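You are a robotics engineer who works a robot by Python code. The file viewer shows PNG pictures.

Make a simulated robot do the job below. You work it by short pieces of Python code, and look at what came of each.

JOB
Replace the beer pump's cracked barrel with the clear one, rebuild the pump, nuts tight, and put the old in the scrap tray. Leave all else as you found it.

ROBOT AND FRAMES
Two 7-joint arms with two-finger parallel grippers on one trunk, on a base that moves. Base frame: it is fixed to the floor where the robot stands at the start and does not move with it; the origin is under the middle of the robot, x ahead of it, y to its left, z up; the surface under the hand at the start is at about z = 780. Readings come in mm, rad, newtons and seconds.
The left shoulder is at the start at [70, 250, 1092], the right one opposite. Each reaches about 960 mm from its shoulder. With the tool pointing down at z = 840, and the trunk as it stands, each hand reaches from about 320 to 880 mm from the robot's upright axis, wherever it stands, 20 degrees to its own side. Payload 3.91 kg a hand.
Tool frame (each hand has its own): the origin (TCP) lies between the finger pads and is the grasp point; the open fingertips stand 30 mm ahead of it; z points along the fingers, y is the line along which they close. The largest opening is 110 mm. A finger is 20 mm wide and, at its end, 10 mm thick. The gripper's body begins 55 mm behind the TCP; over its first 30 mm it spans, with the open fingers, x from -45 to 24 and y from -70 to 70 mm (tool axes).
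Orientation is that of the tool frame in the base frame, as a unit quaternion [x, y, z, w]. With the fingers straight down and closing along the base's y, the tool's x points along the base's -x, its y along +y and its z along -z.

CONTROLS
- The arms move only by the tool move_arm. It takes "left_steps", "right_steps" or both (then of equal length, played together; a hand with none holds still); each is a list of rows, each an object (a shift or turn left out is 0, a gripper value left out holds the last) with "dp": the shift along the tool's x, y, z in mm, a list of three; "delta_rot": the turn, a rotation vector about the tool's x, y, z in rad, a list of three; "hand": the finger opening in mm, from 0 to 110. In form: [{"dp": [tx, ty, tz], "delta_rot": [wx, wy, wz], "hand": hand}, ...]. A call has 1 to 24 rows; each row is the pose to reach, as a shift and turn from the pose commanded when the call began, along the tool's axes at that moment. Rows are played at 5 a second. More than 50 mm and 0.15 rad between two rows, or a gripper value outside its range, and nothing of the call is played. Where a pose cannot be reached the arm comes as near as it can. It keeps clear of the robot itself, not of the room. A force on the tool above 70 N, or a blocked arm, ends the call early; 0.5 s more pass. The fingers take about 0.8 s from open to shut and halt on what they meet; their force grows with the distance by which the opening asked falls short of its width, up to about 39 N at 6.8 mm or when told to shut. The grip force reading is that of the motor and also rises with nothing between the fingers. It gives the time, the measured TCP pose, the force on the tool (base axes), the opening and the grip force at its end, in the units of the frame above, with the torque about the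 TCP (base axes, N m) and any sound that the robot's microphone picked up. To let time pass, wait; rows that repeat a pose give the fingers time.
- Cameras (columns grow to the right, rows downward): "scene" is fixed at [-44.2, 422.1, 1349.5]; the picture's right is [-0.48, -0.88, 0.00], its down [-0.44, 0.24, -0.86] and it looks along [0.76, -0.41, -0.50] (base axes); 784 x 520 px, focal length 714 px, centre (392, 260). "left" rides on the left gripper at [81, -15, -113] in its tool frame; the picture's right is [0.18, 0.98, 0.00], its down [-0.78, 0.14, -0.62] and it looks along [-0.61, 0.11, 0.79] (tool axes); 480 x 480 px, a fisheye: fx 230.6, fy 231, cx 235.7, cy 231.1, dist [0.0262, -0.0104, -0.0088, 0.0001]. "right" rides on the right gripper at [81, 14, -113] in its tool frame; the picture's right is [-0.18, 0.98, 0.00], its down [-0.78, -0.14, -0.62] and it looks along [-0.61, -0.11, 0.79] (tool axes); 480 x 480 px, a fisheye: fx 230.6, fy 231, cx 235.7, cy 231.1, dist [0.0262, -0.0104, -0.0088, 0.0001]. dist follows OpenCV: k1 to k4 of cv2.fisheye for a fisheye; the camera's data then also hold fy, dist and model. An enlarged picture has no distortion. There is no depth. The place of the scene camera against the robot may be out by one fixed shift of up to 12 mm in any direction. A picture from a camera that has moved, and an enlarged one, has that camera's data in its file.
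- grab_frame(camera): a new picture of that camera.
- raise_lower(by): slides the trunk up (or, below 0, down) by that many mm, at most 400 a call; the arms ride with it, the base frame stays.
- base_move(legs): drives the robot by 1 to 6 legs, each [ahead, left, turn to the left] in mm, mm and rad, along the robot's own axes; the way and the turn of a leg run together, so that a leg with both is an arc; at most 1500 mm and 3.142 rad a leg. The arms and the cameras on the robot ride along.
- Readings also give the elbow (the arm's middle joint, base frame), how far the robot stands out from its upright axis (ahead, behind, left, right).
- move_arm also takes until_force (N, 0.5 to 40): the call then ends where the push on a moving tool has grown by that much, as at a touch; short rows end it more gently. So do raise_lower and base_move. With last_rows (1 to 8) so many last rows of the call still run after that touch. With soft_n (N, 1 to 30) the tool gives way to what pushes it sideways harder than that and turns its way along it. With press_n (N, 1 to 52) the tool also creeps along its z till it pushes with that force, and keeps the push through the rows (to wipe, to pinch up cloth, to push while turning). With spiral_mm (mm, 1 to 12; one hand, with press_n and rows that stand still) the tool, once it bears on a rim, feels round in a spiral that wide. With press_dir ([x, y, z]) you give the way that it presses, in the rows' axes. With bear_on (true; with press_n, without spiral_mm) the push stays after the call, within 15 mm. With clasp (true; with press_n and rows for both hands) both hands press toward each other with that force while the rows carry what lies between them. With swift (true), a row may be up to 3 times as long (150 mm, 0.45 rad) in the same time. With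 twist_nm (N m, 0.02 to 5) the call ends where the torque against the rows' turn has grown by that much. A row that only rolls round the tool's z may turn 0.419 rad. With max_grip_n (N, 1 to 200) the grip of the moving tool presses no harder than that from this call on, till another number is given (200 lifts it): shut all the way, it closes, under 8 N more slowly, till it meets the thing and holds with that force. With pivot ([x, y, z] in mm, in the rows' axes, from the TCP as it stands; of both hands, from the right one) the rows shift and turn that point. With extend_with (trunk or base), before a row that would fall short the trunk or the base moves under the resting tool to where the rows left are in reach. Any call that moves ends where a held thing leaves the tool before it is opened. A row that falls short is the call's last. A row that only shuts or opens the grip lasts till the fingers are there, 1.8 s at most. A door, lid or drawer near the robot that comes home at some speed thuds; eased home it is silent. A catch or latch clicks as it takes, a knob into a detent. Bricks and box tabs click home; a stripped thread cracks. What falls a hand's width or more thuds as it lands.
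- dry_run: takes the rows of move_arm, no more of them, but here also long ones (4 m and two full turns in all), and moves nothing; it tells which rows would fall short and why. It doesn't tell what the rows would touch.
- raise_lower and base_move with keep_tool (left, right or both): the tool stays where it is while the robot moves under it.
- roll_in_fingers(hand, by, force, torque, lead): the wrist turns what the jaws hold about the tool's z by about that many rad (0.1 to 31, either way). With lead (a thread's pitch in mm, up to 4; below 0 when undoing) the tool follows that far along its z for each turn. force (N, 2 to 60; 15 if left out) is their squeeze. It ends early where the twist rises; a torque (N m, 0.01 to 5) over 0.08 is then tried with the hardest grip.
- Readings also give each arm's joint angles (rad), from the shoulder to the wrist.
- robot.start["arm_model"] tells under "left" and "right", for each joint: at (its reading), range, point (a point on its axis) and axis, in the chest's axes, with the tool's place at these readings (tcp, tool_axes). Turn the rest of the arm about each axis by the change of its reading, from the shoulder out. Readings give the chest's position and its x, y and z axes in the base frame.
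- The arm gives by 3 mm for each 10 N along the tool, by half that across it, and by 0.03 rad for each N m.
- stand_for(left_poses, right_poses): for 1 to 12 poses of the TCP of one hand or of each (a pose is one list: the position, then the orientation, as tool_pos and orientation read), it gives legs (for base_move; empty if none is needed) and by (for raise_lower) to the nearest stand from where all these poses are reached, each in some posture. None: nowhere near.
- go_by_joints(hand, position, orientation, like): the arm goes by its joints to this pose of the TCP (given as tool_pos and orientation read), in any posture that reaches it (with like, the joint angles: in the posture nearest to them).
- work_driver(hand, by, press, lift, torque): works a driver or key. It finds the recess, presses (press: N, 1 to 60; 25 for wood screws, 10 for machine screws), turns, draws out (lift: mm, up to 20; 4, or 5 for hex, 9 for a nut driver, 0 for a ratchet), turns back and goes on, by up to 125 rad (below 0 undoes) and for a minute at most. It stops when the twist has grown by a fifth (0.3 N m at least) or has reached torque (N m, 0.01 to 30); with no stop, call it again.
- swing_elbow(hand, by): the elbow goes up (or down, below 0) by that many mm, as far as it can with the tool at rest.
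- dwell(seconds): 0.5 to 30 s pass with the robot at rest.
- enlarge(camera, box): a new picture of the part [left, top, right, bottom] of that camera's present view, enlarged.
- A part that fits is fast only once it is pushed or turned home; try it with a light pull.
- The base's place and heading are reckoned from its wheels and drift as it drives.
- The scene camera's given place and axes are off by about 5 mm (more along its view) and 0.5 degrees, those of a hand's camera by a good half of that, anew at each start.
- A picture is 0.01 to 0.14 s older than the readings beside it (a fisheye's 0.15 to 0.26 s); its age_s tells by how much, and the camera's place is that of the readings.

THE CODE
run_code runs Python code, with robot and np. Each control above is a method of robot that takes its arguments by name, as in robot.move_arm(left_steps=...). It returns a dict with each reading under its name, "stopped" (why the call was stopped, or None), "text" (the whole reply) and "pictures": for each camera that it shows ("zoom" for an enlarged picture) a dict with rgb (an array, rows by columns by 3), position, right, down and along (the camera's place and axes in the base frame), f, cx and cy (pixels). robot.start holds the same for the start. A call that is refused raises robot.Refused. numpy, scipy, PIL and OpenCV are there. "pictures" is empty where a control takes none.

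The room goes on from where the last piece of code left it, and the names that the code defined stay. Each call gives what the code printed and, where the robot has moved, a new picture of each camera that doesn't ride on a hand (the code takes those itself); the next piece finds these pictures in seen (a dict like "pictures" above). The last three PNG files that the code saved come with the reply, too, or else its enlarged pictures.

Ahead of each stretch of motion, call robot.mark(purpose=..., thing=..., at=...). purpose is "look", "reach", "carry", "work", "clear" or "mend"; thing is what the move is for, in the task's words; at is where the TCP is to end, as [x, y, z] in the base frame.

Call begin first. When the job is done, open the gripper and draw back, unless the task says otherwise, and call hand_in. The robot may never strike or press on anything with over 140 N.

Request:
begin()

```text
The code runs in /workdir/runs/start0.
clock: 0.0
left_tool_pos: [520.5, 330.3, 1042.3]
left_orientation: [0.0, 1.0, -0.001, -0.001]
left_ft_force: [0.0, 0.4, 0.2]
left_torque: [0.0, -0.02, 0.01]
left_grip_width: 109.9
left_grip_force: 0.0
left_joint angles: [1.449, 1.014, -1.019, 1.92, 1.665, -2.011, 0.909]
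left_elbow: [295.8, 581.2, 1079.5]
right_tool_pos: [567.2, -104.4, 1042.3]
right_orientation: [0.001, 1.0, 0.0, -0.001]
right_ft_force: [0.2, -0.5, 0.4]
right_torque: [-0.01, 0.01, 0.01]
right_grip_width: 110.0
right_grip_force: 0.1
right_joint angles: [1.506, 0.471, -1.105, 1.719, -1.567, 2.011, -1.906]
right_elbow: [434.9, -419.9, 1074.6]
trunk travel left (down, up): [-527.0, 413.0]
robot x, y, heading: [-0.5, 1.5, 0.002]
stands out: [619.0, 290.0, 665.0, 496.0]
chest position: [3.1, 0.6, 1091.6]
chest axes: [[1.0, 0.0, -0.004], [0.0, 1.0, -0.0009], [0.004, 0.0009, 1.0]]
at 0 s; pictures: scene
```

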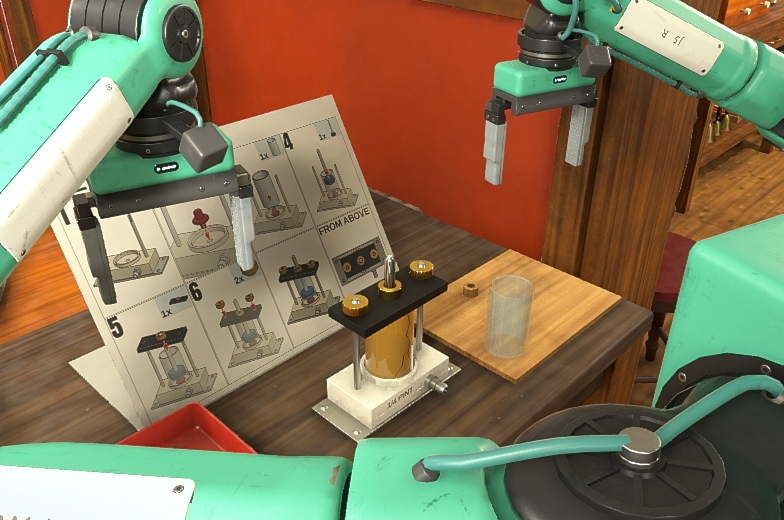

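```python
from PIL import Image
import cv2
def save(p,name):
    Image.fromarray(np.asarray(p['rgb']).astype(np.uint8)).save(name)
print(robot.start.keys())
print(robot.start['arm_model'])
r=robot.grab_frame(camera='left'); L0=r['pictures']['left']; save(L0,'l0.png')
r=robot.grab_frame(camera='right'); R0=r['pictures']['right']; save(R0,'r0.png')
r=robot.enlarge(camera='scene',box=[40,80,420,440]); Z=r['pictures']['zoom']; save(Z,'z0.png')
print({k:v for k,v in Z.items() if k!='rgb'}, Z['rgb'].shape)
print({k:v for k,v in L0.items() if k!='rgb'})
```

```text
dict_keys(['stopped', 'text', 'clock', 'left_tool_pos', 'left_orientation', 'left_ft_force', 'left_torque', 'left_grip_width', 'left_grip_force', 'left_joint angles', 'left_elbow', 'right_tool_pos', 'right_orientation', 'right_ft_force', 'right_torque', 'right_grip_width', 'right_grip_force', 'right_joint angles', 'right_elbow', 'trunk travel left (down, up)', 'robot x, y, heading', 'stands out', 'chest position', 'chest axes', 'pictures', 'arm_model'])
{'left': {'at': [1.44827, 1.01421, -1.01962, 1.92039, 1.66452, -2.01079, 0.90862], 'range': [[-1.15192, 2.96706], [-0.40143, 2.56563], [-2.56563, 2.56563], [0.03491, 2.51327], [-2.86234, 2.86234], [-2.00713, 2.00713], [-3.00197, 3.00197]], 'point': [[65.6, 173.5, 0.7], [65.6, 249.1, 0.8], [128.6, 351.0, -6.6], [291.1, 579.7, -15.2], [371.8, 508.0, 37.4], [511.0, 328.4, 145.3], [511.4, 328.5, 90.3]], 'axis': [[0.0, -1.0, -0.0009], [0.1182, -0.0008, 0.993], [-0.5245, -0.8491, 0.0617], [0.3408, -0.2759, -0.8988], [-0.5533, 0.714, -0.429], [-0.7886, -0.6148, -0.0061], [-0.0069, -0.0011, 1.0]], 'slides': [False, False, False, False, False, False, False], 'tcp': [512.3, 328.6, -44.7], 'tool_axes': [[-1.0, 0.0, -0.0069], [0.0, 1.0, 0.0011], [0.0069, 0.0011, -1.0]]}, 'right':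 {'at': [1.50622, 0.47089, -1.10497, 1.71932, -1.56783, 2.00975, -1.9066], 'range': [[-1.15192, 2.96706], [-0.40143, 2.56563], [-2.56563, 2.56563], [0.03491, 2.51327], [-2.86234, 2.86234], [-2.00713, 2.00713], [-3.00197, 3.00197]], 'point': [[65.6, -175.3, 0.4], [65.6, -250.9, 0.4], [172.4, -305.4, -6.1], [430.1, -416.5, -12.9], [483.9, -322.0, 38.0], [558.3, -107.0, 145.6], [558.7, -107.0, 90.6]], 'axis': [[0.0, -1.0, -0.0009], [-0.0605, 0.0009, -0.9982], [0.8895, -0.4537, -0.0543], [-0.1493, -0.401, 0.9038], [0.2955, 0.8542, 0.4278], [-0.944, 0.3297, -0.0064], [0.0071, 0.0008, -1.0]], 'slides': [False, False, False, False, False, False, False], 'tcp': [559.6, -106.9, -44.4], 'tool_axes': [[-1.0, 0.0002, -0.0071], [0.0002, 1.0, 0.0008], [0.0071, 0.0008, -1.0]]}}
{'position': array([ -44.2,  422.1, 1349.5]), 'right': array([-0.4788, -0.8779,  0.    ]), 'down': array([-0.4405,  0.2402, -0.865 ]), 'along': array([ 0.7594, -0.4141, -0.5018]), 'f': 1031.8, 'cx': 566.2, 'cy': 260.0, 'age_s': 0.028} (520, 784, 3)
{'position': array([ 440.5,  315.8, 1154.4]), 'right': array([-0.1782,  0.984 ,  0.0011]), 'down': array([0.7763, 0.1399, 0.6148]), 'along': array([ 0.6048,  0.1104, -0.7887]), 'f': 230.6, 'cx': 235.7, 'cy': 231.1, 'fy': 231.0, 'dist': array([ 0.0262, -0.0104, -0.0088,  0.0001]), 'model': 'fisheye', 'age_s': 0.189}
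at 0 s; pictures: l0.png, r0.png, z0.png
```

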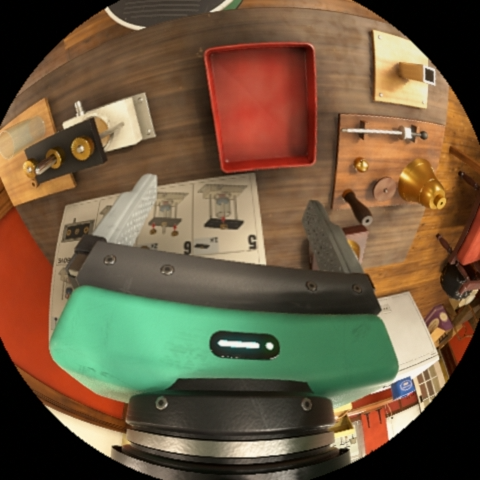

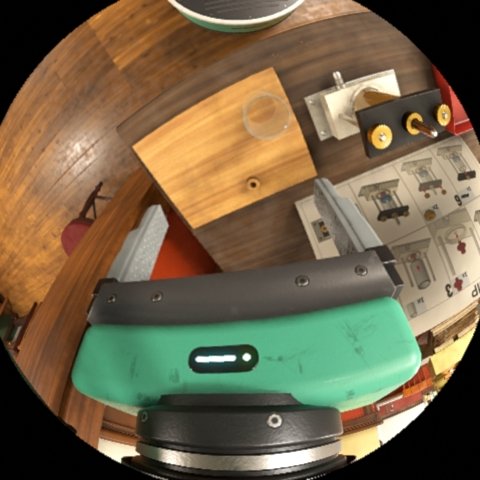

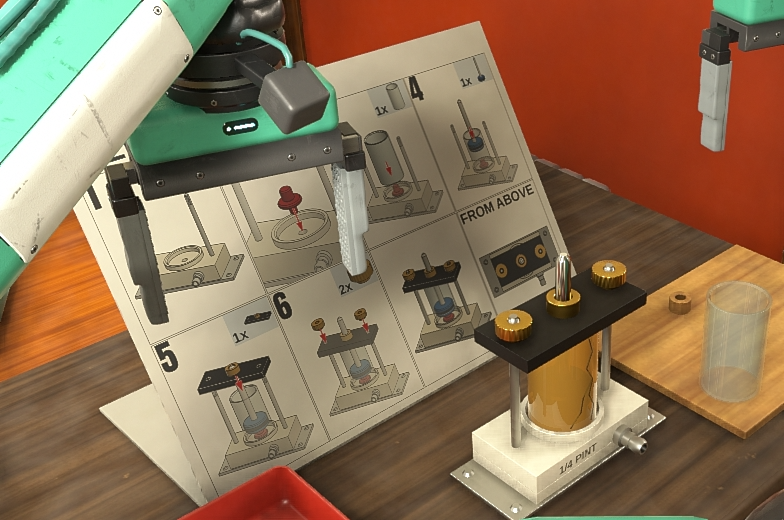

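```python
def zoom(cam,box,name):
    r=robot.enlarge(camera=cam,box=box); Z=r['pictures']['zoom']; save(Z,name); return Z
Za=zoom('scene',[220,110,400,260],'za.png')
Zb=zoom('scene',[90,270,300,430],'zb.png')
Zc=zoom('scene',[290,240,560,440],'zc.png')
```

```text
at 0 s; pictures: za.png, zb.png, zc.png
```

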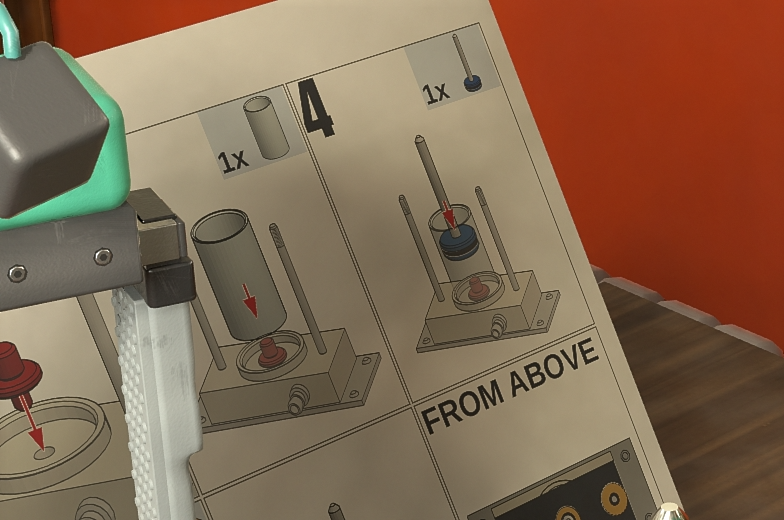

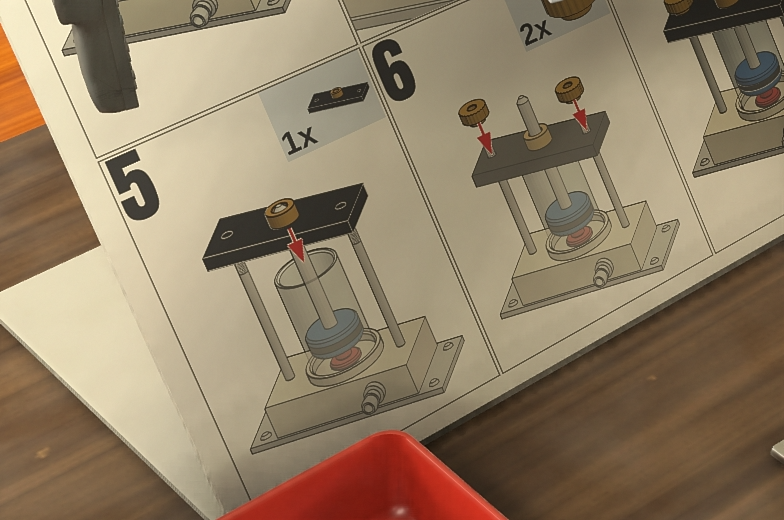

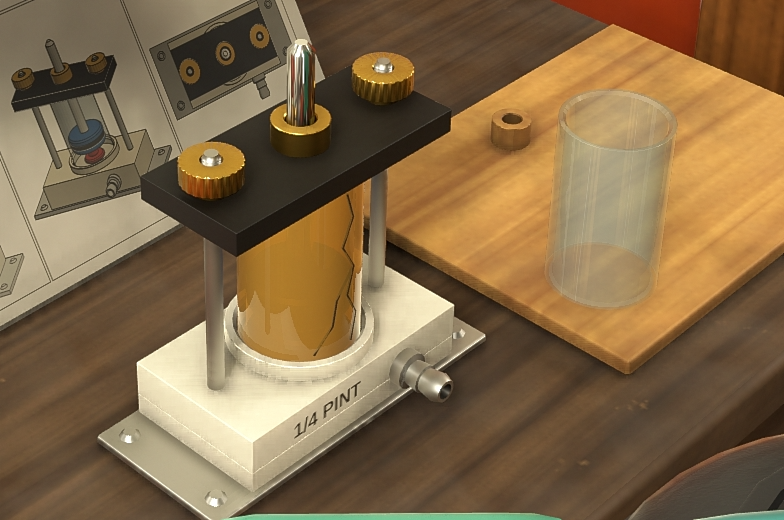

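```python
Zd=zoom('scene',[90,190,250,300],'zd.png')
Ze=zoom('scene',[260,220,400,330],'ze.png')
Zf=zoom('scene',[320,245,460,345],'zf.png')
```

```text
at 0 s; pictures: zd.png, ze.png, zf.png
```

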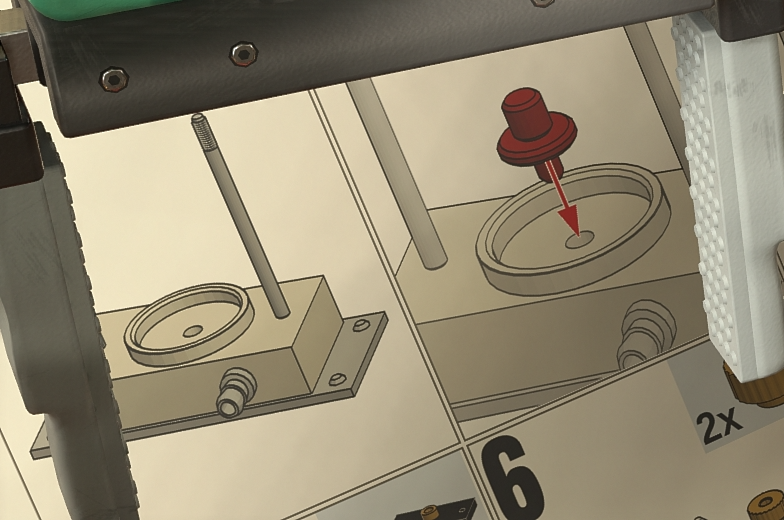

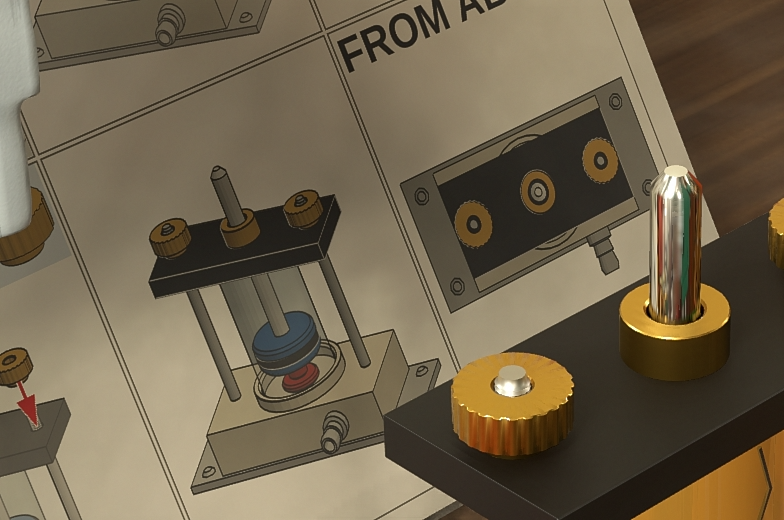

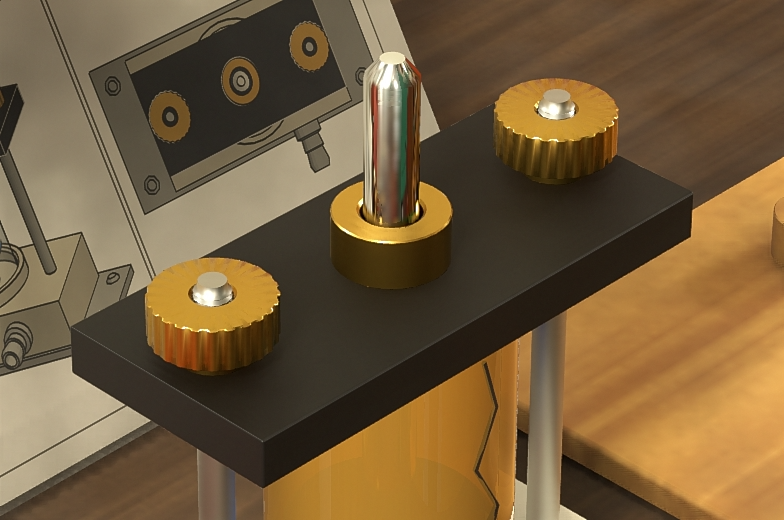

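```python
Ra=zoom('right',[290,50,470,190],'ra.png')
Rb=zoom('right',[120,50,330,240],'rb.png')
La=zoom('left',[0,70,170,220],'la.png')
for z in (Ra,Rb,La): print({k:v for k,v in z.items() if k!='rgb'}, z['rgb'].shape)
```

```text
{'position': array([ 486.8,  -88.4, 1155.8]), 'right': array([ 1.773e-01,  9.842e-01, -2.000e-04]), 'down': array([ 0.7765, -0.1397,  0.6145]), 'along': array([ 0.6048, -0.1092, -0.7889]), 'f': 244.7, 'cx': -44.9, 'cy': 524.5, 'age_s': 0.199} (480, 480, 3)
{'position': array([ 486.8,  -88.4, 1155.8]), 'right': array([ 1.773e-01,  9.842e-01, -2.000e-04]), 'down': array([ 0.7765, -0.1397,  0.6145]), 'along': array([ 0.6048, -0.1092, -0.7889]), 'f': 379.3, 'cx': 269.4, 'cy': 442.6, 'age_s': 0.199} (480, 480, 3)
{'position': array([ 440.5,  315.8, 1154.4]), 'right': array([-0.1782,  0.984 ,  0.0011]), 'down': array([0.7763, 0.1399, 0.6148]), 'along': array([ 0.6048,  0.1104, -0.7887]), 'f': 229.1, 'cx': 491.1, 'cy': 491.1, 'age_s': 0.189} (480, 480, 3)
at 0 s; pictures: ra.png, rb.png, la.png
```

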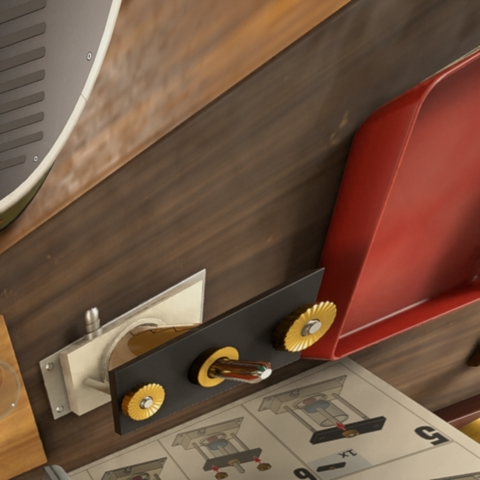

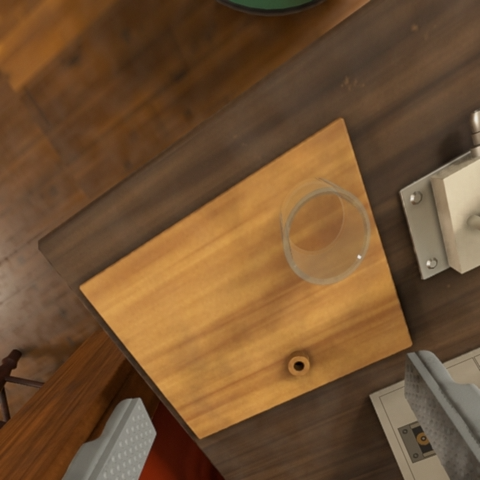

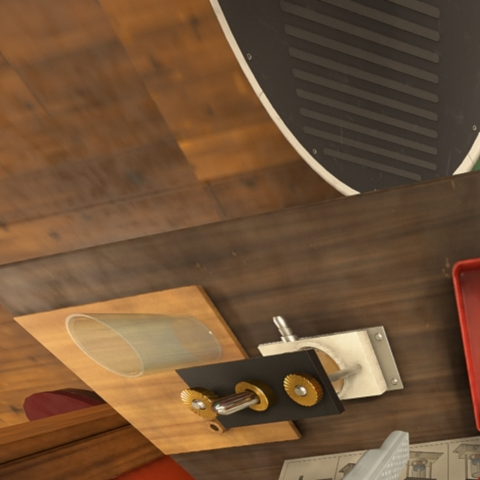

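```python
from scipy.spatial.transform import Rotation as Rot
def ray(p,u,v):
    if p.get('model')=='fisheye':
        K=np.array([[p['f'],0,p['cx']],[0,p['fy'],p['cy']],[0,0,1.]])
        x,y=cv2.fisheye.undistortPoints(np.array([[[u,v]]],float),K,np.array(p['dist'],float))[0,0]
    else:
        x=(u-p['cx'])/p['f']; y=(v-p['cy'])/p.get('fy',p['f'])
    d=np.array(p['right'])*x+np.array(p['down'])*y+np.array(p['along'])
    return np.array(p['position'],float), d/np.linalg.norm(d)
def onz(p,u,v,z):
    o,d=ray(p,u,v); return o+d*(z-o[2])/d[2]
def tri(*obs):
    A=np.zeros((3,3));b=np.zeros(3);rs=[]
    for p,u,v in obs:
        o,d=ray(p,u,v); M=np.eye(3)-np.outer(d,d); A+=M;b+=M@o; rs.append((o,M))
    X=np.linalg.solve(A,b)
    return X.round(1),[round(float(np.linalg.norm(M@(X-o))),1) for o,M in rs]
def proj(p,X):
    X=np.atleast_2d(np.array(X,float))-np.array(p['position'])
    c=np.stack([X@np.array(p['right']),X@np.array(p['down']),X@np.array(p['along'])],1)
    if p.get('model')=='fisheye':
        r=np.hypot(c[:,0],c[:,1]); th=np.arctan2(r,c[:,2]); k=p['dist']
        td=th*(1+k[0]*th**2+k[1]*th**4+k[2]*th**6+k[3]*th**8)
        return np.stack([p['cx']+p['f']*td*c[:,0]/r,p['cy']+p['fy']*td*c[:,1]/r],1)
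    return np.stack([p['cx']+p['f']*c[:,0]/c[:,2],p['cy']+p['f']*c[:,1]/c[:,2]],1)
print('rod tip',tri((Zf,392,58),(Ra,267,373),(La,218,407)))
print('left stud',tri((Zf,212,280),(Ra,314,326),(La,301,391)))
print('right stud',tri((Zf,556,96),(Ra,147,403),(La,198,404)))
print('hand only: rod',tri((Ra,267,373),(La,218,407)),tri((Ra,314,326),(La,301,391)),tri((Ra,147,403),(La,198,404)))
Rc=zoom('right',[355,85,465,165],'rc.png')
Lb=zoom('left',[15,115,115,195],'lb.png')
Lc=zoom('left',[320,20,470,250],'lc.png')
```

```text
rod tip (array([540.8, 107.6, 967.8]), [2.1, 2.3, 2.8])
left stud (array([526. , 156.5, 937.3]), [1.6, 0.7, 1.6])
right stud (array([556.9,  57.3, 936.4]), [1.5, 1.7, 2.1])
hand only: rod (array([541.1, 109.5, 966.9]), [2.1, 2.1]) (array([526.2, 157.8, 936.6]), [0.6, 0.6]) (array([557.2,  58.4, 935.5]), [1.6, 1.6])
at 0 s; pictures: rc.png, lb.png, lc.png
```

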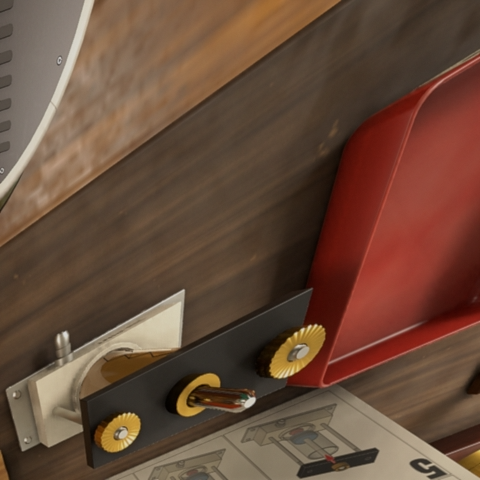

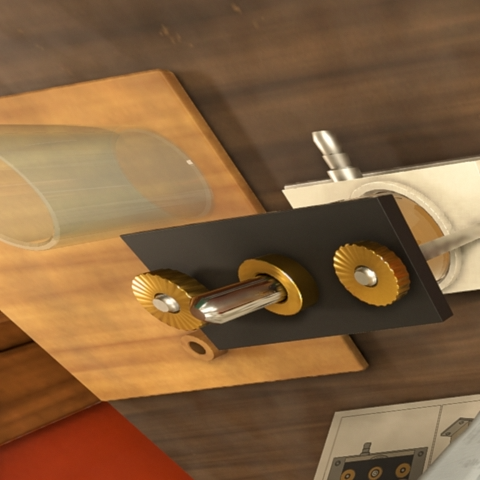

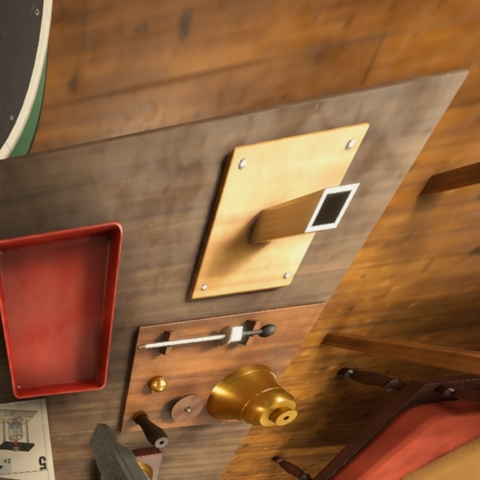

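```python
print('plate nl',tri((Zf,264,442),(Rc,312,288),(Lb,377,196)))
print('plate nr',tri((Zf,692,194),(Rc,85,399),(Lb,121,235)))
print('plate fl',tri((Zf,72,329),(Lb,441,321)))
print('rod tip',tri((Zf,392,58),(Rc,250,402),(Lb,197,313)))
print('left stud',tri((Zf,212,280),(Rc,301,351),(Lb,363,277)))
print('right stud',tri((Zf,556,96),(Rc,121,433),(Lb,160,303)))
print('board near-left corner',tri((Zc,629,362),(Rb,343,118),(Lb,162,69)))
print('board far-right corner',tri((Zc,613,25),(Rb,199,437)))
S0=robot.start['pictures']['scene']
print('board near-right corner',tri((S0,621,297),(Rb,80,287)))
print('board far-left corner',tri((Rb,410,344),(Lb,362,369)))
print('bush',tri((Zc,511,118),(Rb,299,366),(Lb,198,347)))
print('new barrel top',tri((Zc,618,120),(Rb,326,237),(La,104,345)))
print('new barrel bottom',tri((Zc,601,275),(Rb,312,217)))
Zg=zoom('scene',[450,260,570,370],'zg.png')
Zh=zoom('scene',[305,330,465,445],'zh.png')
Rd=zoom('right',[230,80,305,150],'rd.png')
```

```text
plate nl (array([495. , 160.6, 919.7]), [1.3, 1.4, 0.5])
plate nr (array([533.4,  35.4, 918.1]), [0.7, 0.3, 0.6])
plate fl (array([549.2, 176.4, 919. ]), [0.0, 0.0])
rod tip (array([541.5, 106.7, 968.7]), [1.3, 1.7, 1.0])
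left stud (array([526. , 155.9, 937.7]), [0.9, 0.7, 0.8])
right stud (array([556.7,  56.7, 937.1]), [0.7, 1.1, 1.1])
board near-left corner (array([478.2, -33. , 789.6]), [1.1, 1.7, 1.2])
board far-right corner (array([ 743.5, -222.1,  789. ]), [0.9, 0.9])
board near-right corner (array([ 556.9, -281.6,  786.1]), [0.3, 0.3])
board far-left corner (array([665.8,  23.5, 791.3]), [1.0, 1.0])
bush (array([661.4, -90.4, 805.5]), [0.5, 2.3, 2.2])
new barrel top (array([536.3, -61.3, 882.8]), [0.5, 1.8, 1.4])
new barrel bottom (array([538.1, -61.9, 790.5]), [0.4, 0.4])
at 0 s; pictures: zg.png, zh.png, rd.png
```

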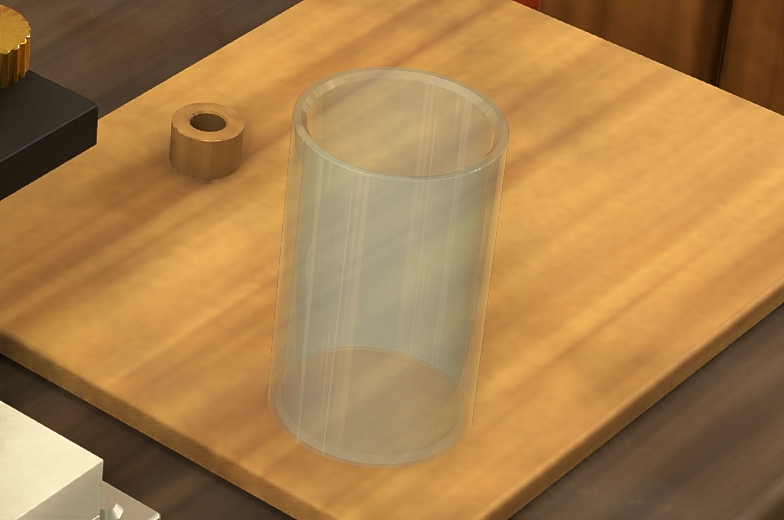

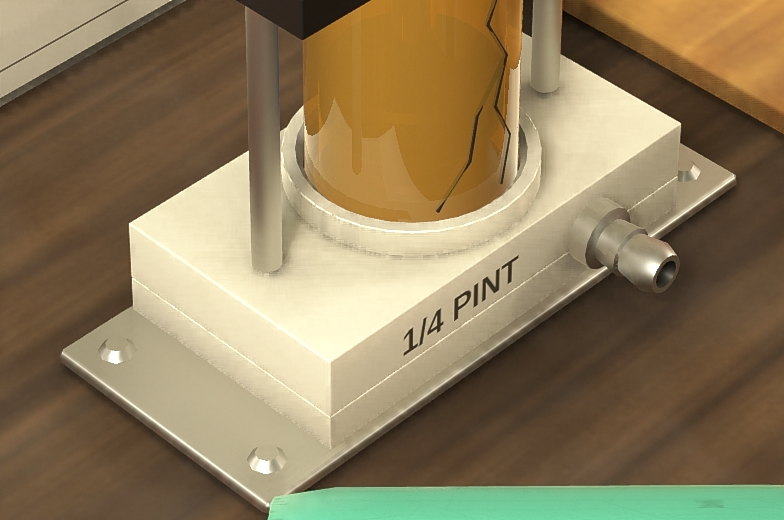

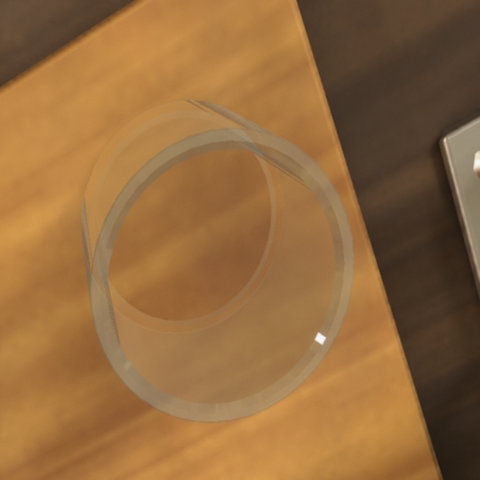

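```python
def wid(p,u1,u2,X):
    d=(np.array(X)-p['position'])@p['along']; return abs(u2-u1)*d/p['f']
def zat(p,u,v,xy):
    o,d=ray(p,u,v); t=((np.array(xy)-o[:2])@d[:2])/(d[:2]@d[:2]); return (o+t*d).round(1)
print('barrel OD',wid(Zg,293,509,[537,-61,883]),'ID',wid(Zg,306,495,[537,-61,883]))
print('old barrel OD',wid(Zh,304,520,[541,107,830]),'ring OD',wid(Zh,280,541,[541,107,822]),'ring ID',wid(Zh,294,528,[541,107,822]))
print('nut D',wid(Zf,146,280,[526,156,933]),wid(Zf,494,619,[557,57,933]))
print('rod D',wid(Zf,364,420,[541,107,950]),'bush D',wid(Zf,330,453,[541,107,933]),'bush ID',wid(Zf,358,426,[541,107,933]))
print('stud D',wid(Zf,197,233,[526,156,890]),wid(Zf,193,232,[526,156,935]))
print('plate thickness',zat(Zf,264,442,[495,160.6]),zat(Zf,264,488,[495,160.6]))
print('left nut top centre',zat(Zf,213,294,[526,156]),'stud top',zat(Zf,212,280,[526,156]))
o,d=ray(Zf,213,294); h=d[:2]/np.linalg.norm(d[:2])
print('left nut front top',zat(Zf,213,331,np.array([526,156])-14*h),'front bottom',zat(Zf,213,371,np.array([526,156])-14*h))
print('bush top',zat(Zf,391,211,[541.5,106.7]),zat(Zf,391,241,np.array([541.5,106.7])-13*h),zat(Zf,391,288,np.array([541.5,106.7])-13*h))
print('block top corners',tri((Zh,331,361),(Rc,184,290)),tri((Zh,681,123),(Rc,35,379),(Lb,283,187)))
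print('stud foot',zat(Zh,267,265,[526,156]),zat(Zh,545,86,[556.7,56.7]))
print('base plate corners',onz(Zh,62,353,783),onz(Zh,736,178,783))
print('tray corners (top) L0', [onz(L0,u,v,820).round(0) for u,v in [(205,48),(314,43),(315,165),(221,173)]])
print('tray corner', tri((S0,197,403),(L0,222,172)))
print('sheet corners',onz(S0,141,432,780),onz(S0,69,363,780),tri((Z,481,21),(R0,470,290)))
print('sheet bottom right', onz(Rb,370,394,783), onz(L0,254,173,783), onz(L0,66,206,783))
```

```text
barrel OD 56.000773798454205 ID 49.00067707364743
old barrel OD 55.875322819726954 ring OD 67.8403884368905 ring ID 60.82241721928115
nut D 27.134822877294997 27.48407937597588
rod D 11.68894681526948 bush D 25.95640695364239 bush ID 14.349883519086848
stud D 7.4990695202713615 7.886911540946536
plate thickness [494.5 159.5 919.1] [494.6 159.7 907.9]
left nut top centre [525.6 155.1 934.6] stud top [525.6 155.2 938. ]
left nut front top [513.  161.2 935.1] front bottom [513.1 161.4 925.4]
bush top [541.  105.7 931.1] [529.6 111.9 931.9] [529.6 111.9 920.2]
block top corners (array([482.5, 158.6, 818.9]), [1.8, 1.8]) (array([525. ,  33.7, 815.3]), [0.8, 0.4, 1.1])
stud foot [526.  156.  816.4] [556.8  56.9 815.8]
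base plate corners [556.09032491 200.84538195 783.        ] [532.5246114   9.2488666 783.       ]
tray corners (top) L0 [array([406., 269., 820.]), array([365., 409., 820.]), array([544., 463., 820.]), array([588., 319., 820.])]
tray corner (array([587.1, 321.7, 817.8]), [0.9, 0.9])
sheet corners [614.71555197 383.78532559 780.        ] [785.13905778 438.02030654 780.        ] (array([ 656.6,  109.9, 1098.7]), [15.5, 15.5])
sheet bottom right [724.1072307  -15.47401497 783.        ] [593.82815932 376.3153047  783.        ] [722.67074971 -21.4745981  783.        ]
at 0 s; pictures: none, as the robot has not moved
```

```python
Zi=zoom('scene',[470,85,610,195],'zi.png')
Zj=zoom('scene',[60,150,280,315],'zj.png')
def pose(r,h): return np.array(r[h+'_tool_pos'],float), Rot.from_quat(r[h+'_orientation'])
for h,Zx,nm in (('right',Zi,'zi.png'),('left',Zj,'zj.png')):
    P,Rm=pose(robot.start,h)
    im=np.ascontiguousarray(Zx['rgb']).copy()
    for sy in (-1,1):
        for sx in (-1,1):
            for yy in (55,65):
                for zz in (30,):
                    q=proj(Zx,P+Rm.apply([10*sx,yy*sy,zz]))[0]
                    cv2.circle(im,(int(round(q[0])),int(round(q[1]))),2,(0,0,255),-1)
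    Image.fromarray(im).save(nm)
n=np.array([0.955,0.296,0]); a=np.array([-0.296,0.955,0]); C=np.array([541.3,106.5,0])
o,d=ray(S0,332,95); t=((np.array([723,-19,0])-o)@a)/(d@a); X=o+t*d; print('sheet top right',X,(X-C)@n)
Zk=zoom('scene',[258,150,308,200],'zk.png')
```

```text
sheet top right [ 862.07209333   24.10506767 1045.86926585] 281.94844916081416
at 0 s; pictures: zi.png, zj.png, zk.png
```

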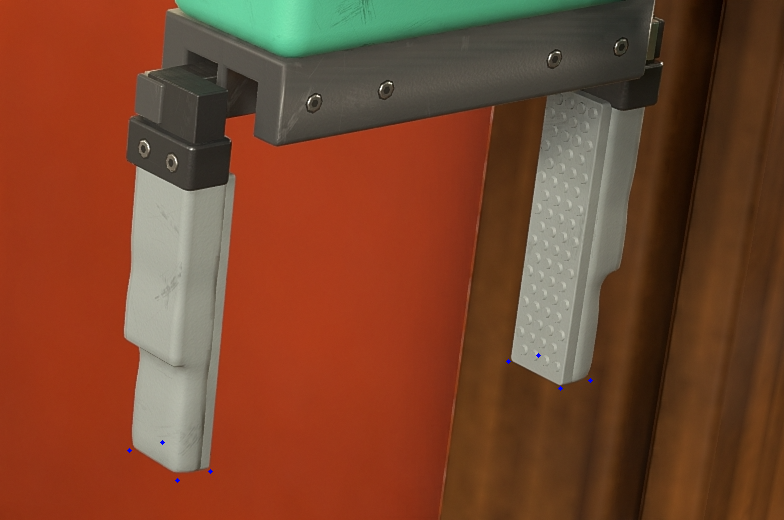

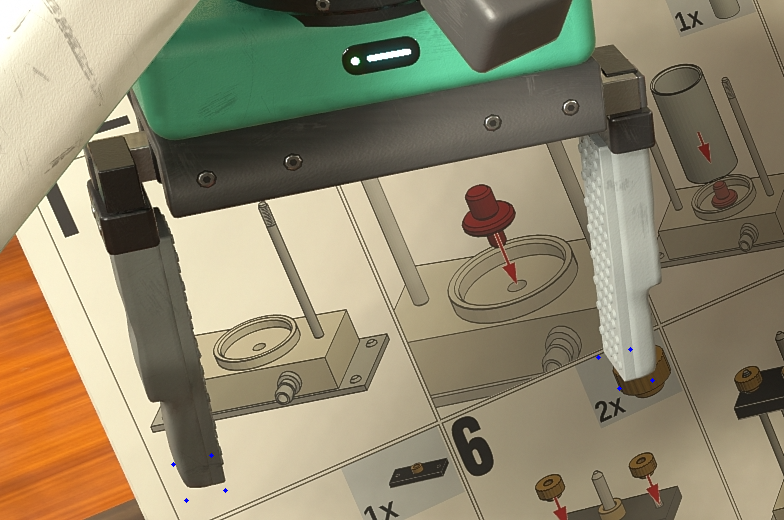

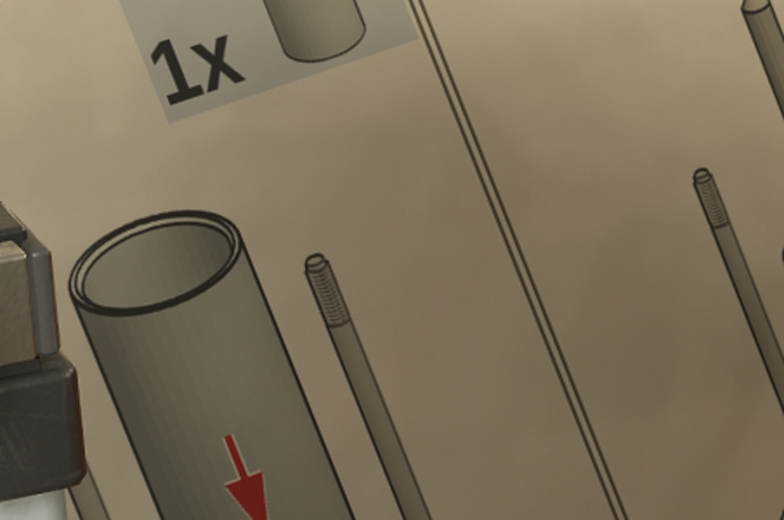

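```python
def Rdown(psi_deg): return Rot.from_euler('z',psi_deg,degrees=True)*Rot.from_euler('y',np.pi)
PSI=-72.8
state={'r':robot.start}
def upd(r,show=None):
    state['r']=r
    if show:
        for h in show:
            P,Rm=pose(r,h); e=(Rm*Rdown(0).inv()).as_euler('ZYX',degrees=True)
            print(h,'pos',P.round(1),'yaw/tilt',e.round(2),'F',r[h+'_ft_force'],'T',r[h+'_torque'],'w',r[h+'_grip_width'],'g',r[h+'_grip_force'],'j',r[h+'_joint angles'])
        print('  t',r['clock'],'stopped:',r['stopped'],'chest',r['chest position'])
    return r
def path_rows(P0,R0_,w0,wps,step=40,rstep=0.13):
    # wps: list of (pos,Rot,opening or None); returns absolute poses
    out=[];P,Rm,w=P0,R0_,w0
    for wp in wps:
        Pn=np.array(wp[0],float); Rn=wp[1] if wp[1] is not None else Rm; wn=wp[2] if len(wp)>2 else None
        st=wp[3] if len(wp)>3 else step
        rv=(Rn*Rm.inv()).as_rotvec()
        k=max(1,int(np.ceil(max(np.linalg.norm(Pn-P)/st,np.linalg.norm(rv)/rstep))))
        for i in range(1,k+1):
            out.append((P+(Pn-P)*i/k,Rot.from_rotvec(rv*i/k)*Rm,wn))
        P,Rm=Pn,Rn
    return out
def to_rows(P0,R0_,ab):
    rows=[]
    for P,Rm,w in ab:
        row={'dp':[float(x) for x in R0_.inv().apply(P-P0)],'delta_rot':[float(x) for x in (R0_.inv()*Rm).as_rotvec()]}
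        if w is not None: row['hand']=float(w)
        rows.append(row)
    return rows
def mk(h,wps,**k):
    P0,R0_=pose(state['r'],h)
    return to_rows(P0,R0_,path_rows(P0,R0_,None,wps,**k))
def go(h,wps,step=40,rstep=0.13,**kw):
    rows=mk(h,wps,step=step,rstep=rstep)
    return upd(robot.move_arm(**{h+'_steps':rows},**kw),[h])
def go2(lw,rw,step=40,rstep=0.13,**kw):
    l=mk('left',lw,step=step,rstep=rstep); r=mk('right',rw,step=step,rstep=rstep)
    while len(l)<len(r): l.append(l[-1])
    while len(r)<len(l): r.append(r[-1])
    return upd(robot.move_arm(left_steps=l,right_steps=r,**kw),['left','right'])
q=list(Rdown(PSI).as_quat())
r=robot.stand_for(left_poses=[[526,156,952]+q,[526,156,1020]+q,[480,237,813]+q,[541,107,1080]+q,[537,-61,880]+q,[537,-61,1060]+q,[475,365,880]+q],
                  right_poses=[[557,57,952]+q,[557,57,1020]+q,[541,107,1090]+q,[600,-280,1090]+q,[600,-200,822]+q])
print(r['text'])
print(robot.dry_run(right_steps=mk('right',[([557,57,1015],Rdown(PSI),45),([557,57,952],None),([541,107,1090],None)]))['text'])
print(robot.dry_run(left_steps=mk('left',[([526,156,1015],Rdown(PSI),45),([526,156,952],None),([541,107,1070],None)]))['text'])
```

```text
legs: [[75.0, 0.0, 0.0]]
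by: 0.0
every row is in reach
every row is in reach
at 0 s; pictures: scene
```

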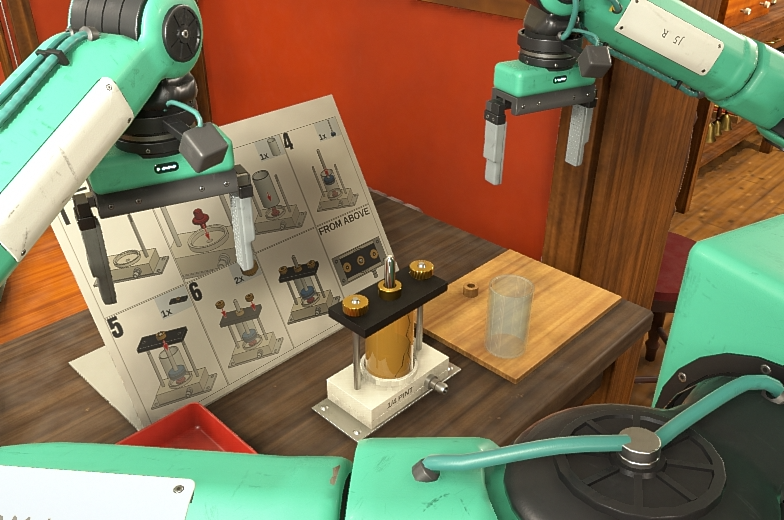

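```python
for h,ps in (('left',[[480,237,813],[537,-61,880],[537,-61,1060],[541,0,1060],[541,107,1080],[475,365,880]]),('right',[[600,-280,1090],[600,-200,822],[537,-61,880],[537,-61,1060],[541,107,1110],[620,-40,823],[680,-180,823]])):
    for p in ps:
        P0,R0_=pose(state['r'],h)
        print(h,p,robot.dry_run(**{h+'_steps':to_rows(P0,R0_,[(np.array(p,float),Rdown(PSI),None)])})['text'])
```

```text
left [480, 237, 813] every row is in reach
left [537, -61, 880] left hand would fall short: row 1 (row 1: the arm would meet the other arm; short by 68.0 mm and 0.209 rad; the last pose is in reach with the trunk moved by 100.0 mm; with extend_with the robot looks for a place from which the rows are in reach)
left [537, -61, 1060] left hand would fall short: row 1 (row 1: the arm would meet the other arm; short by 33.0 mm and 0.105 rad; the last pose is in reach with the trunk moved by -200.0 mm; with extend_with the robot looks for a place from which the rows are in reach)
left [541, 0, 1060] every row is in reach
left [541, 107, 1080] every row is in reach
left [475, 365, 880] every row is in reach
right [600, -280, 1090] every row is in reach
right [600, -200, 822] every row is in reach
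right [537, -61, 880] every row is in reach
right [537, -61, 1060] every row is in reach
right [541, 107, 1110] every row is in reach
right [620, -40, 823] every row is in reach
right [680, -180, 823] every row is in reach
at 0 s; pictures: scene
```

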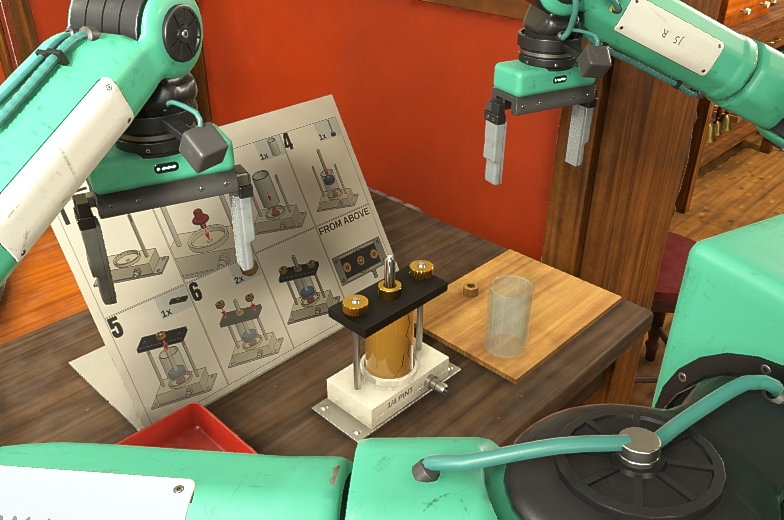

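```python
robot.mark(purpose='reach',thing='left nut',at=[526,156,953])
r=go('left',[([526,156,1000],Rdown(PSI),46)])
rL1=r
L1=robot.grab_frame(camera='left')['pictures']['left']; save(L1,'l1.png')
c=proj(L1,[535,128,935])[0]; print(c)
L1z=zoom('left',[int(c[0]-70),int(c[1]-70),int(c[0]+70),int(c[1]+70)],'l1z.png')
S1z=zoom('scene',[300,200,460,340],'s1z.png')
print(proj(L1z,[[526,155.9,937.7],[541.5,106.7,968.7],[556.7,56.7,937.1]]))
```

```text
left pos [ 525.8  155.3 1000.4] yaw/tilt [-73.08  -0.12   0.23] F [-0.5, -0.4, 0.4] T [-0.03, -0.05, 0.01] w 46.2 g 0.1 j [1.637, 0.7, -1.382, 1.932, 1.695, -1.766, -0.026]
  t 2.5 stopped: None chest [5.1, 0.4, 1092.7]
[229.51279069 205.87612916]
[[260.78560649 164.10726101]
 [229.293095   389.17661649]
 [210.12190419 437.05921472]]
at 2 s; pictures: scene, l1.png, l1z.png, s1z.png
```

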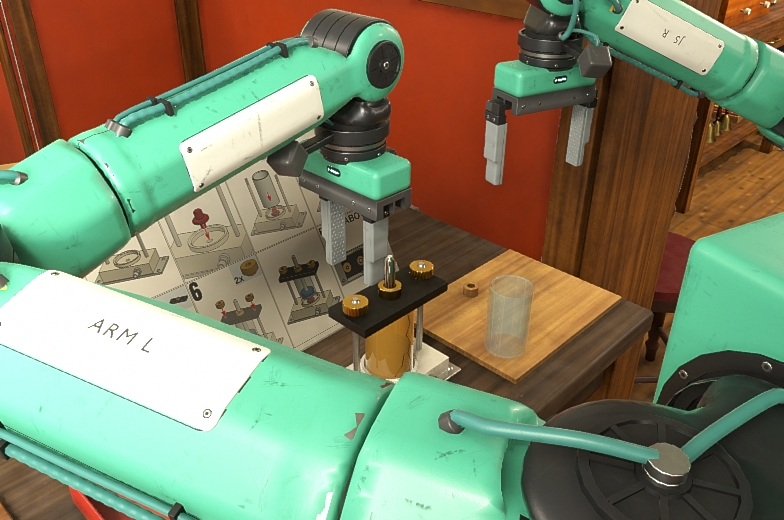

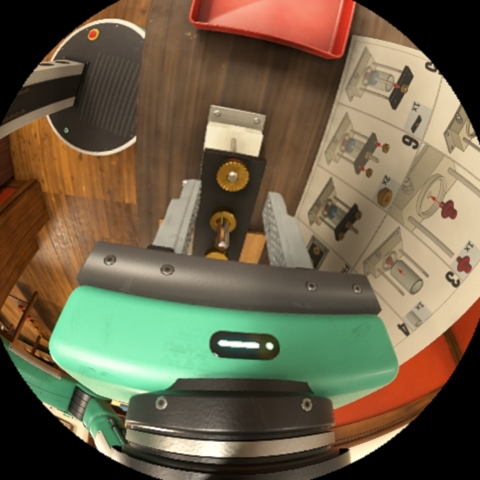

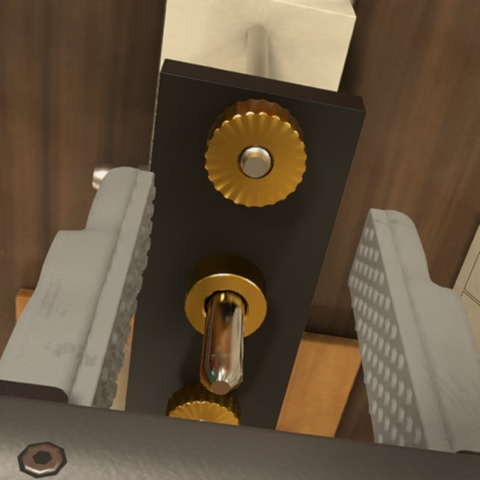

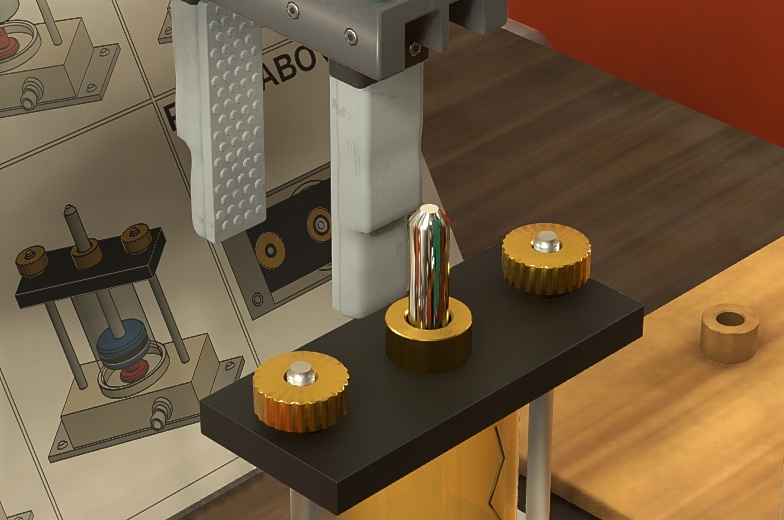

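```python
def sheet(items,name,half=14,sc=8,cols=5):
    tiles=[]
    for lab,p,u,v in items:
        M=np.array([[sc,0,(half-u)*sc],[0,sc,(half-v)*sc]],float)
        t=cv2.warpAffine(np.ascontiguousarray(p['rgb']),M,(2*half*sc,2*half*sc),flags=cv2.INTER_CUBIC)
        c=half*sc
        for k in range(-10,11,2):
            cv2.circle(t,(c+k*sc,c),1,(0,80,255),-1); cv2.circle(t,(c,c+k*sc),1,(0,80,255),-1)
        cv2.circle(t,(c,c),2,(255,0,0),-1)
        cv2.putText(t,f'{lab} {u:.0f},{v:.0f}',(3,14),cv2.FONT_HERSHEY_SIMPLEX,0.45,(0,255,0),1)
        tiles.append(t)
    while len(tiles)%cols: tiles.append(np.zeros_like(tiles[0]))
    Image.fromarray(np.vstack([np.hstack(tiles[i:i+cols]) for i in range(0,len(tiles),cols)])).save(name)
L1w=zoom('left',[95,95,375,375],'l1w.png')
R1w=zoom('right',[95,95,385,385],'r1w.png')
S1w=zoom('scene',[290,150,430,290],'s1w.png')
```

```text
at 2 s; pictures: l1w.png, r1w.png, s1w.png
```

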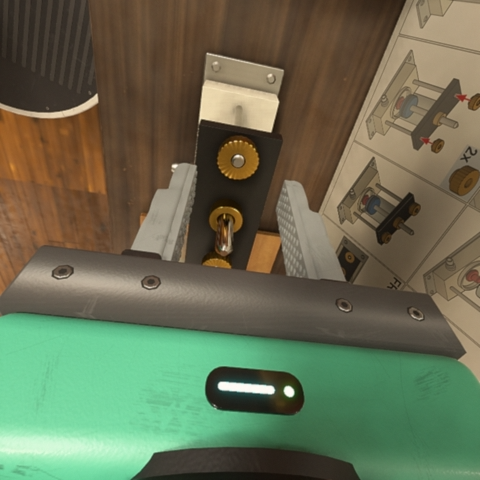

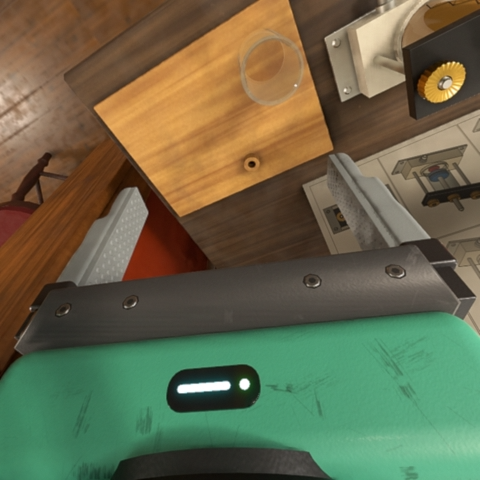

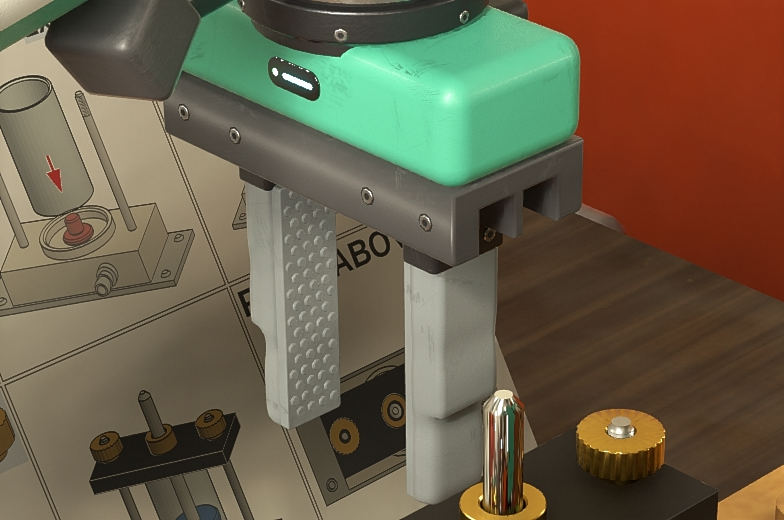

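```python
from scipy.optimize import least_squares
r0=robot.start
OBS=[]  # (cam,pic,name,u,v) world points
TOBS=[] # (cam,pic,hand,reading,feature,u,v)
def W(cam,p,**k):
    for nm,(u,v) in k.items(): OBS.append((cam,p,nm,u,v))
def T(cam,p,hand,rd,**k):
    for nm,(u,v) in k.items(): TOBS.append((cam,p,hand,rd,nm,u,v))
W('scene',Zf,pnl=(264,442),pnr=(692,194),pfl=(72,329),rod=(392,58),sL=(212,280),sR=(556,96))
W('right',Rc,pnl=(312,288),pnr=(85,399),rod=(250,402),sL=(301,351),sR=(121,433))
W('left',Lb,pnl=(377,196),pnr=(121,235),pfl=(441,321),rod=(197,313),sL=(363,277),sR=(160,303),bush=(198,347),bnl=(162,69),bfl=(362,369))
W('left',L1z,sL=(256,163),rod=(222,388),pnl=(161,72),pfl=(366,112))
W('scene',Zc,bnl=(629,362),bfr=(613,25)); W('scene',Zg,bush=(208,122))
W('right',Rb,bnl=(343,118),bfr=(199,437),bfl=(410,344),bush=(299,366))
W('scene',Zh,b1=(115,346),b2=(265,454)); W('left',L1w,b2=(216,66),b1=(270,78)); W('left',La,b2=(378,337),b1=(394,381))
T('scene',Zi,'right',r0,s2p=(315,103),s1p=(386,90),s1m=(555,59),s2m=(621,46),fmm=(511,358),fmp=(563,385),fpp=(210,467))
T('scene',Zj,'left',r0,s2p=(207,179),s1p=(293,162),s1m=(493,123),s2m=(571,107),fmp=(619,380),fpp=(224,481))
T('scene',S1w,'left',rL1,s2p=(184,112),s1p=(235,135),s1m=(367,196),s2m=(425,222),fpp=(289,430),fpm=(340,408))
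T('left',L1w,'left',rL1,s2m=(62,271),s1m=(150,282),s1p=(344,305),s2p=(417,314))
T('left',L1z,'left',rL1,fpp=(370,209),fpm=(349,283),fmp=(153,172))
T('right',R1w,'right',rL1,s2m=(63,310),s1m=(130,302),s1p=(312,281),s2p=(396,271),fmp=(137,187),fmm=(148,213),fpp=(335,153))
def feat(nm,w,g):
    if nm[0]=='s': return np.array([g[0],(g[1] if nm[1]=='1' else g[2])*(1 if nm[2]=='p' else -1),g[3]])
    return np.array([g[4]*(1 if nm[2]=='p' else -1),(w/2+g[5])*(1 if nm[1]=='p' else -1),g[6]])
def corr(p,c):
    A=np.array([p['right'],p['down'],p['along']],float).T
    B=A@Rot.from_rotvec(c[:3]).as_matrix()
    q=dict(p); q['right'],q['down'],q['along']=B.T; q['position']=np.array(p['position'])+A@c[3:]; return q
CAL={}
def bundle(verbose=True):
    names=sorted({o[2] for o in OBS})
    X0=[tri(*[(o[1],o[3],o[4]) for o in OBS if o[2]==nm])[0] for nm in names]
    g0=np.array([22,30,53,-65,9,0.5,30.]); gs=np.array([5,5,5,8,1,0.7,0.5])
    ci={'scene':0,'left':6,'right':12}
    sig=np.array([.009]*3+[5,5,8]+([.005]*3+[3,3,4])*2)
    def res(x):
        out=[]
        for cam,p,nm,u,v in OBS:
            i=25+3*names.index(nm); s=np.hypot(1.0,p['f']*0.0008 if cam!='scene' else 0)
            out+=list((proj(corr(p,x[ci[cam]:ci[cam]+6]),x[i:i+3])[0]-[u,v])/s)
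        for cam,p,h,rd,nm,u,v in TOBS:
            P,Rm=pose(rd,h); X=P+Rm.apply(feat(nm,rd[h+'_grip_width'],x[18:25]))
            out+=list((proj(corr(p,x[ci[cam]:ci[cam]+6]),X)[0]-[u,v])/1.5)
        return np.r_[out,x[:18]/sig,(x[18:25]-g0)/gs]
    s=least_squares(res,np.r_[np.zeros(18),g0,np.ravel(X0)],x_scale=np.r_[sig,gs,np.ones(3*len(names))],loss='soft_l1')
    x=s.x
    for k,i in ci.items(): CAL[k]=x[i:i+6]
    CAL['g']=x[18:25]; PT={nm:x[25+3*i:28+3*i] for i,nm in enumerate(names)}
    if verbose:
        for k in CAL: print(k,CAL[k].round(4))
        for k in PT: print(k,PT[k].round(1))
        rr=s.fun[:2*(len(OBS)+len(TOBS))].reshape(-1,2); labs=[(o[0],o[2]) for o in OBS]+[(o[0],o[2],o[4]) for o in TOBS]
        print('rms',np.sqrt((rr**2).mean()),[(l,e.round(1).tolist()) for l,e in zip(labs,rr) if np.abs(e).max()>2])
    return PT
np.set_printoptions(suppress=True)
PT=bundle()
```

```text
scene [-0.0054  0.0059 -0.0067 -4.888  -2.4047 -1.3355]
left [ 0.0049  0.0017 -0.0025  0.6108  0.4713 -0.3929]
right [ 0.0059 -0.      0.0019 -3.6342 -0.9687  1.8754]
g [ 23.3314  25.1648  45.7937 -64.0064   9.9255   0.8835  29.998 ]
b1 [543.8 190.  786.6]
b2 [491.1 173.4 786.3]
bfl [666.1  21.3 786.7]
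bfr [ 740.9 -224.3  786.6]
bnl [477.1 -35.5 787.2]
bush [661.7 -93.9 801.1]
pfl [550.1 175.7 915.6]
pnl [494.7 159.6 916.8]
pnr [534.1  33.7 915.7]
rod [541.7 105.4 966. ]
sL [526.  155.2 935.2]
sR [557.   55.5 934.8]
rms 0.8626254862602778 [(('scene', 'pfl'), [2.0, -0.4]), (('right', 'pnr'), [0.8, 2.5]), (('left', 'rod'), [2.2, -0.3]), (('scene', 'left', 'fmp'), [4.4, 0.2]), (('scene', 'left', 'fpm'), [0.4, -2.9]), (('right', 'right', 'fpp'), [-4.7, 1.7])]
at 2 s; pictures: none, as the robot has not moved
```

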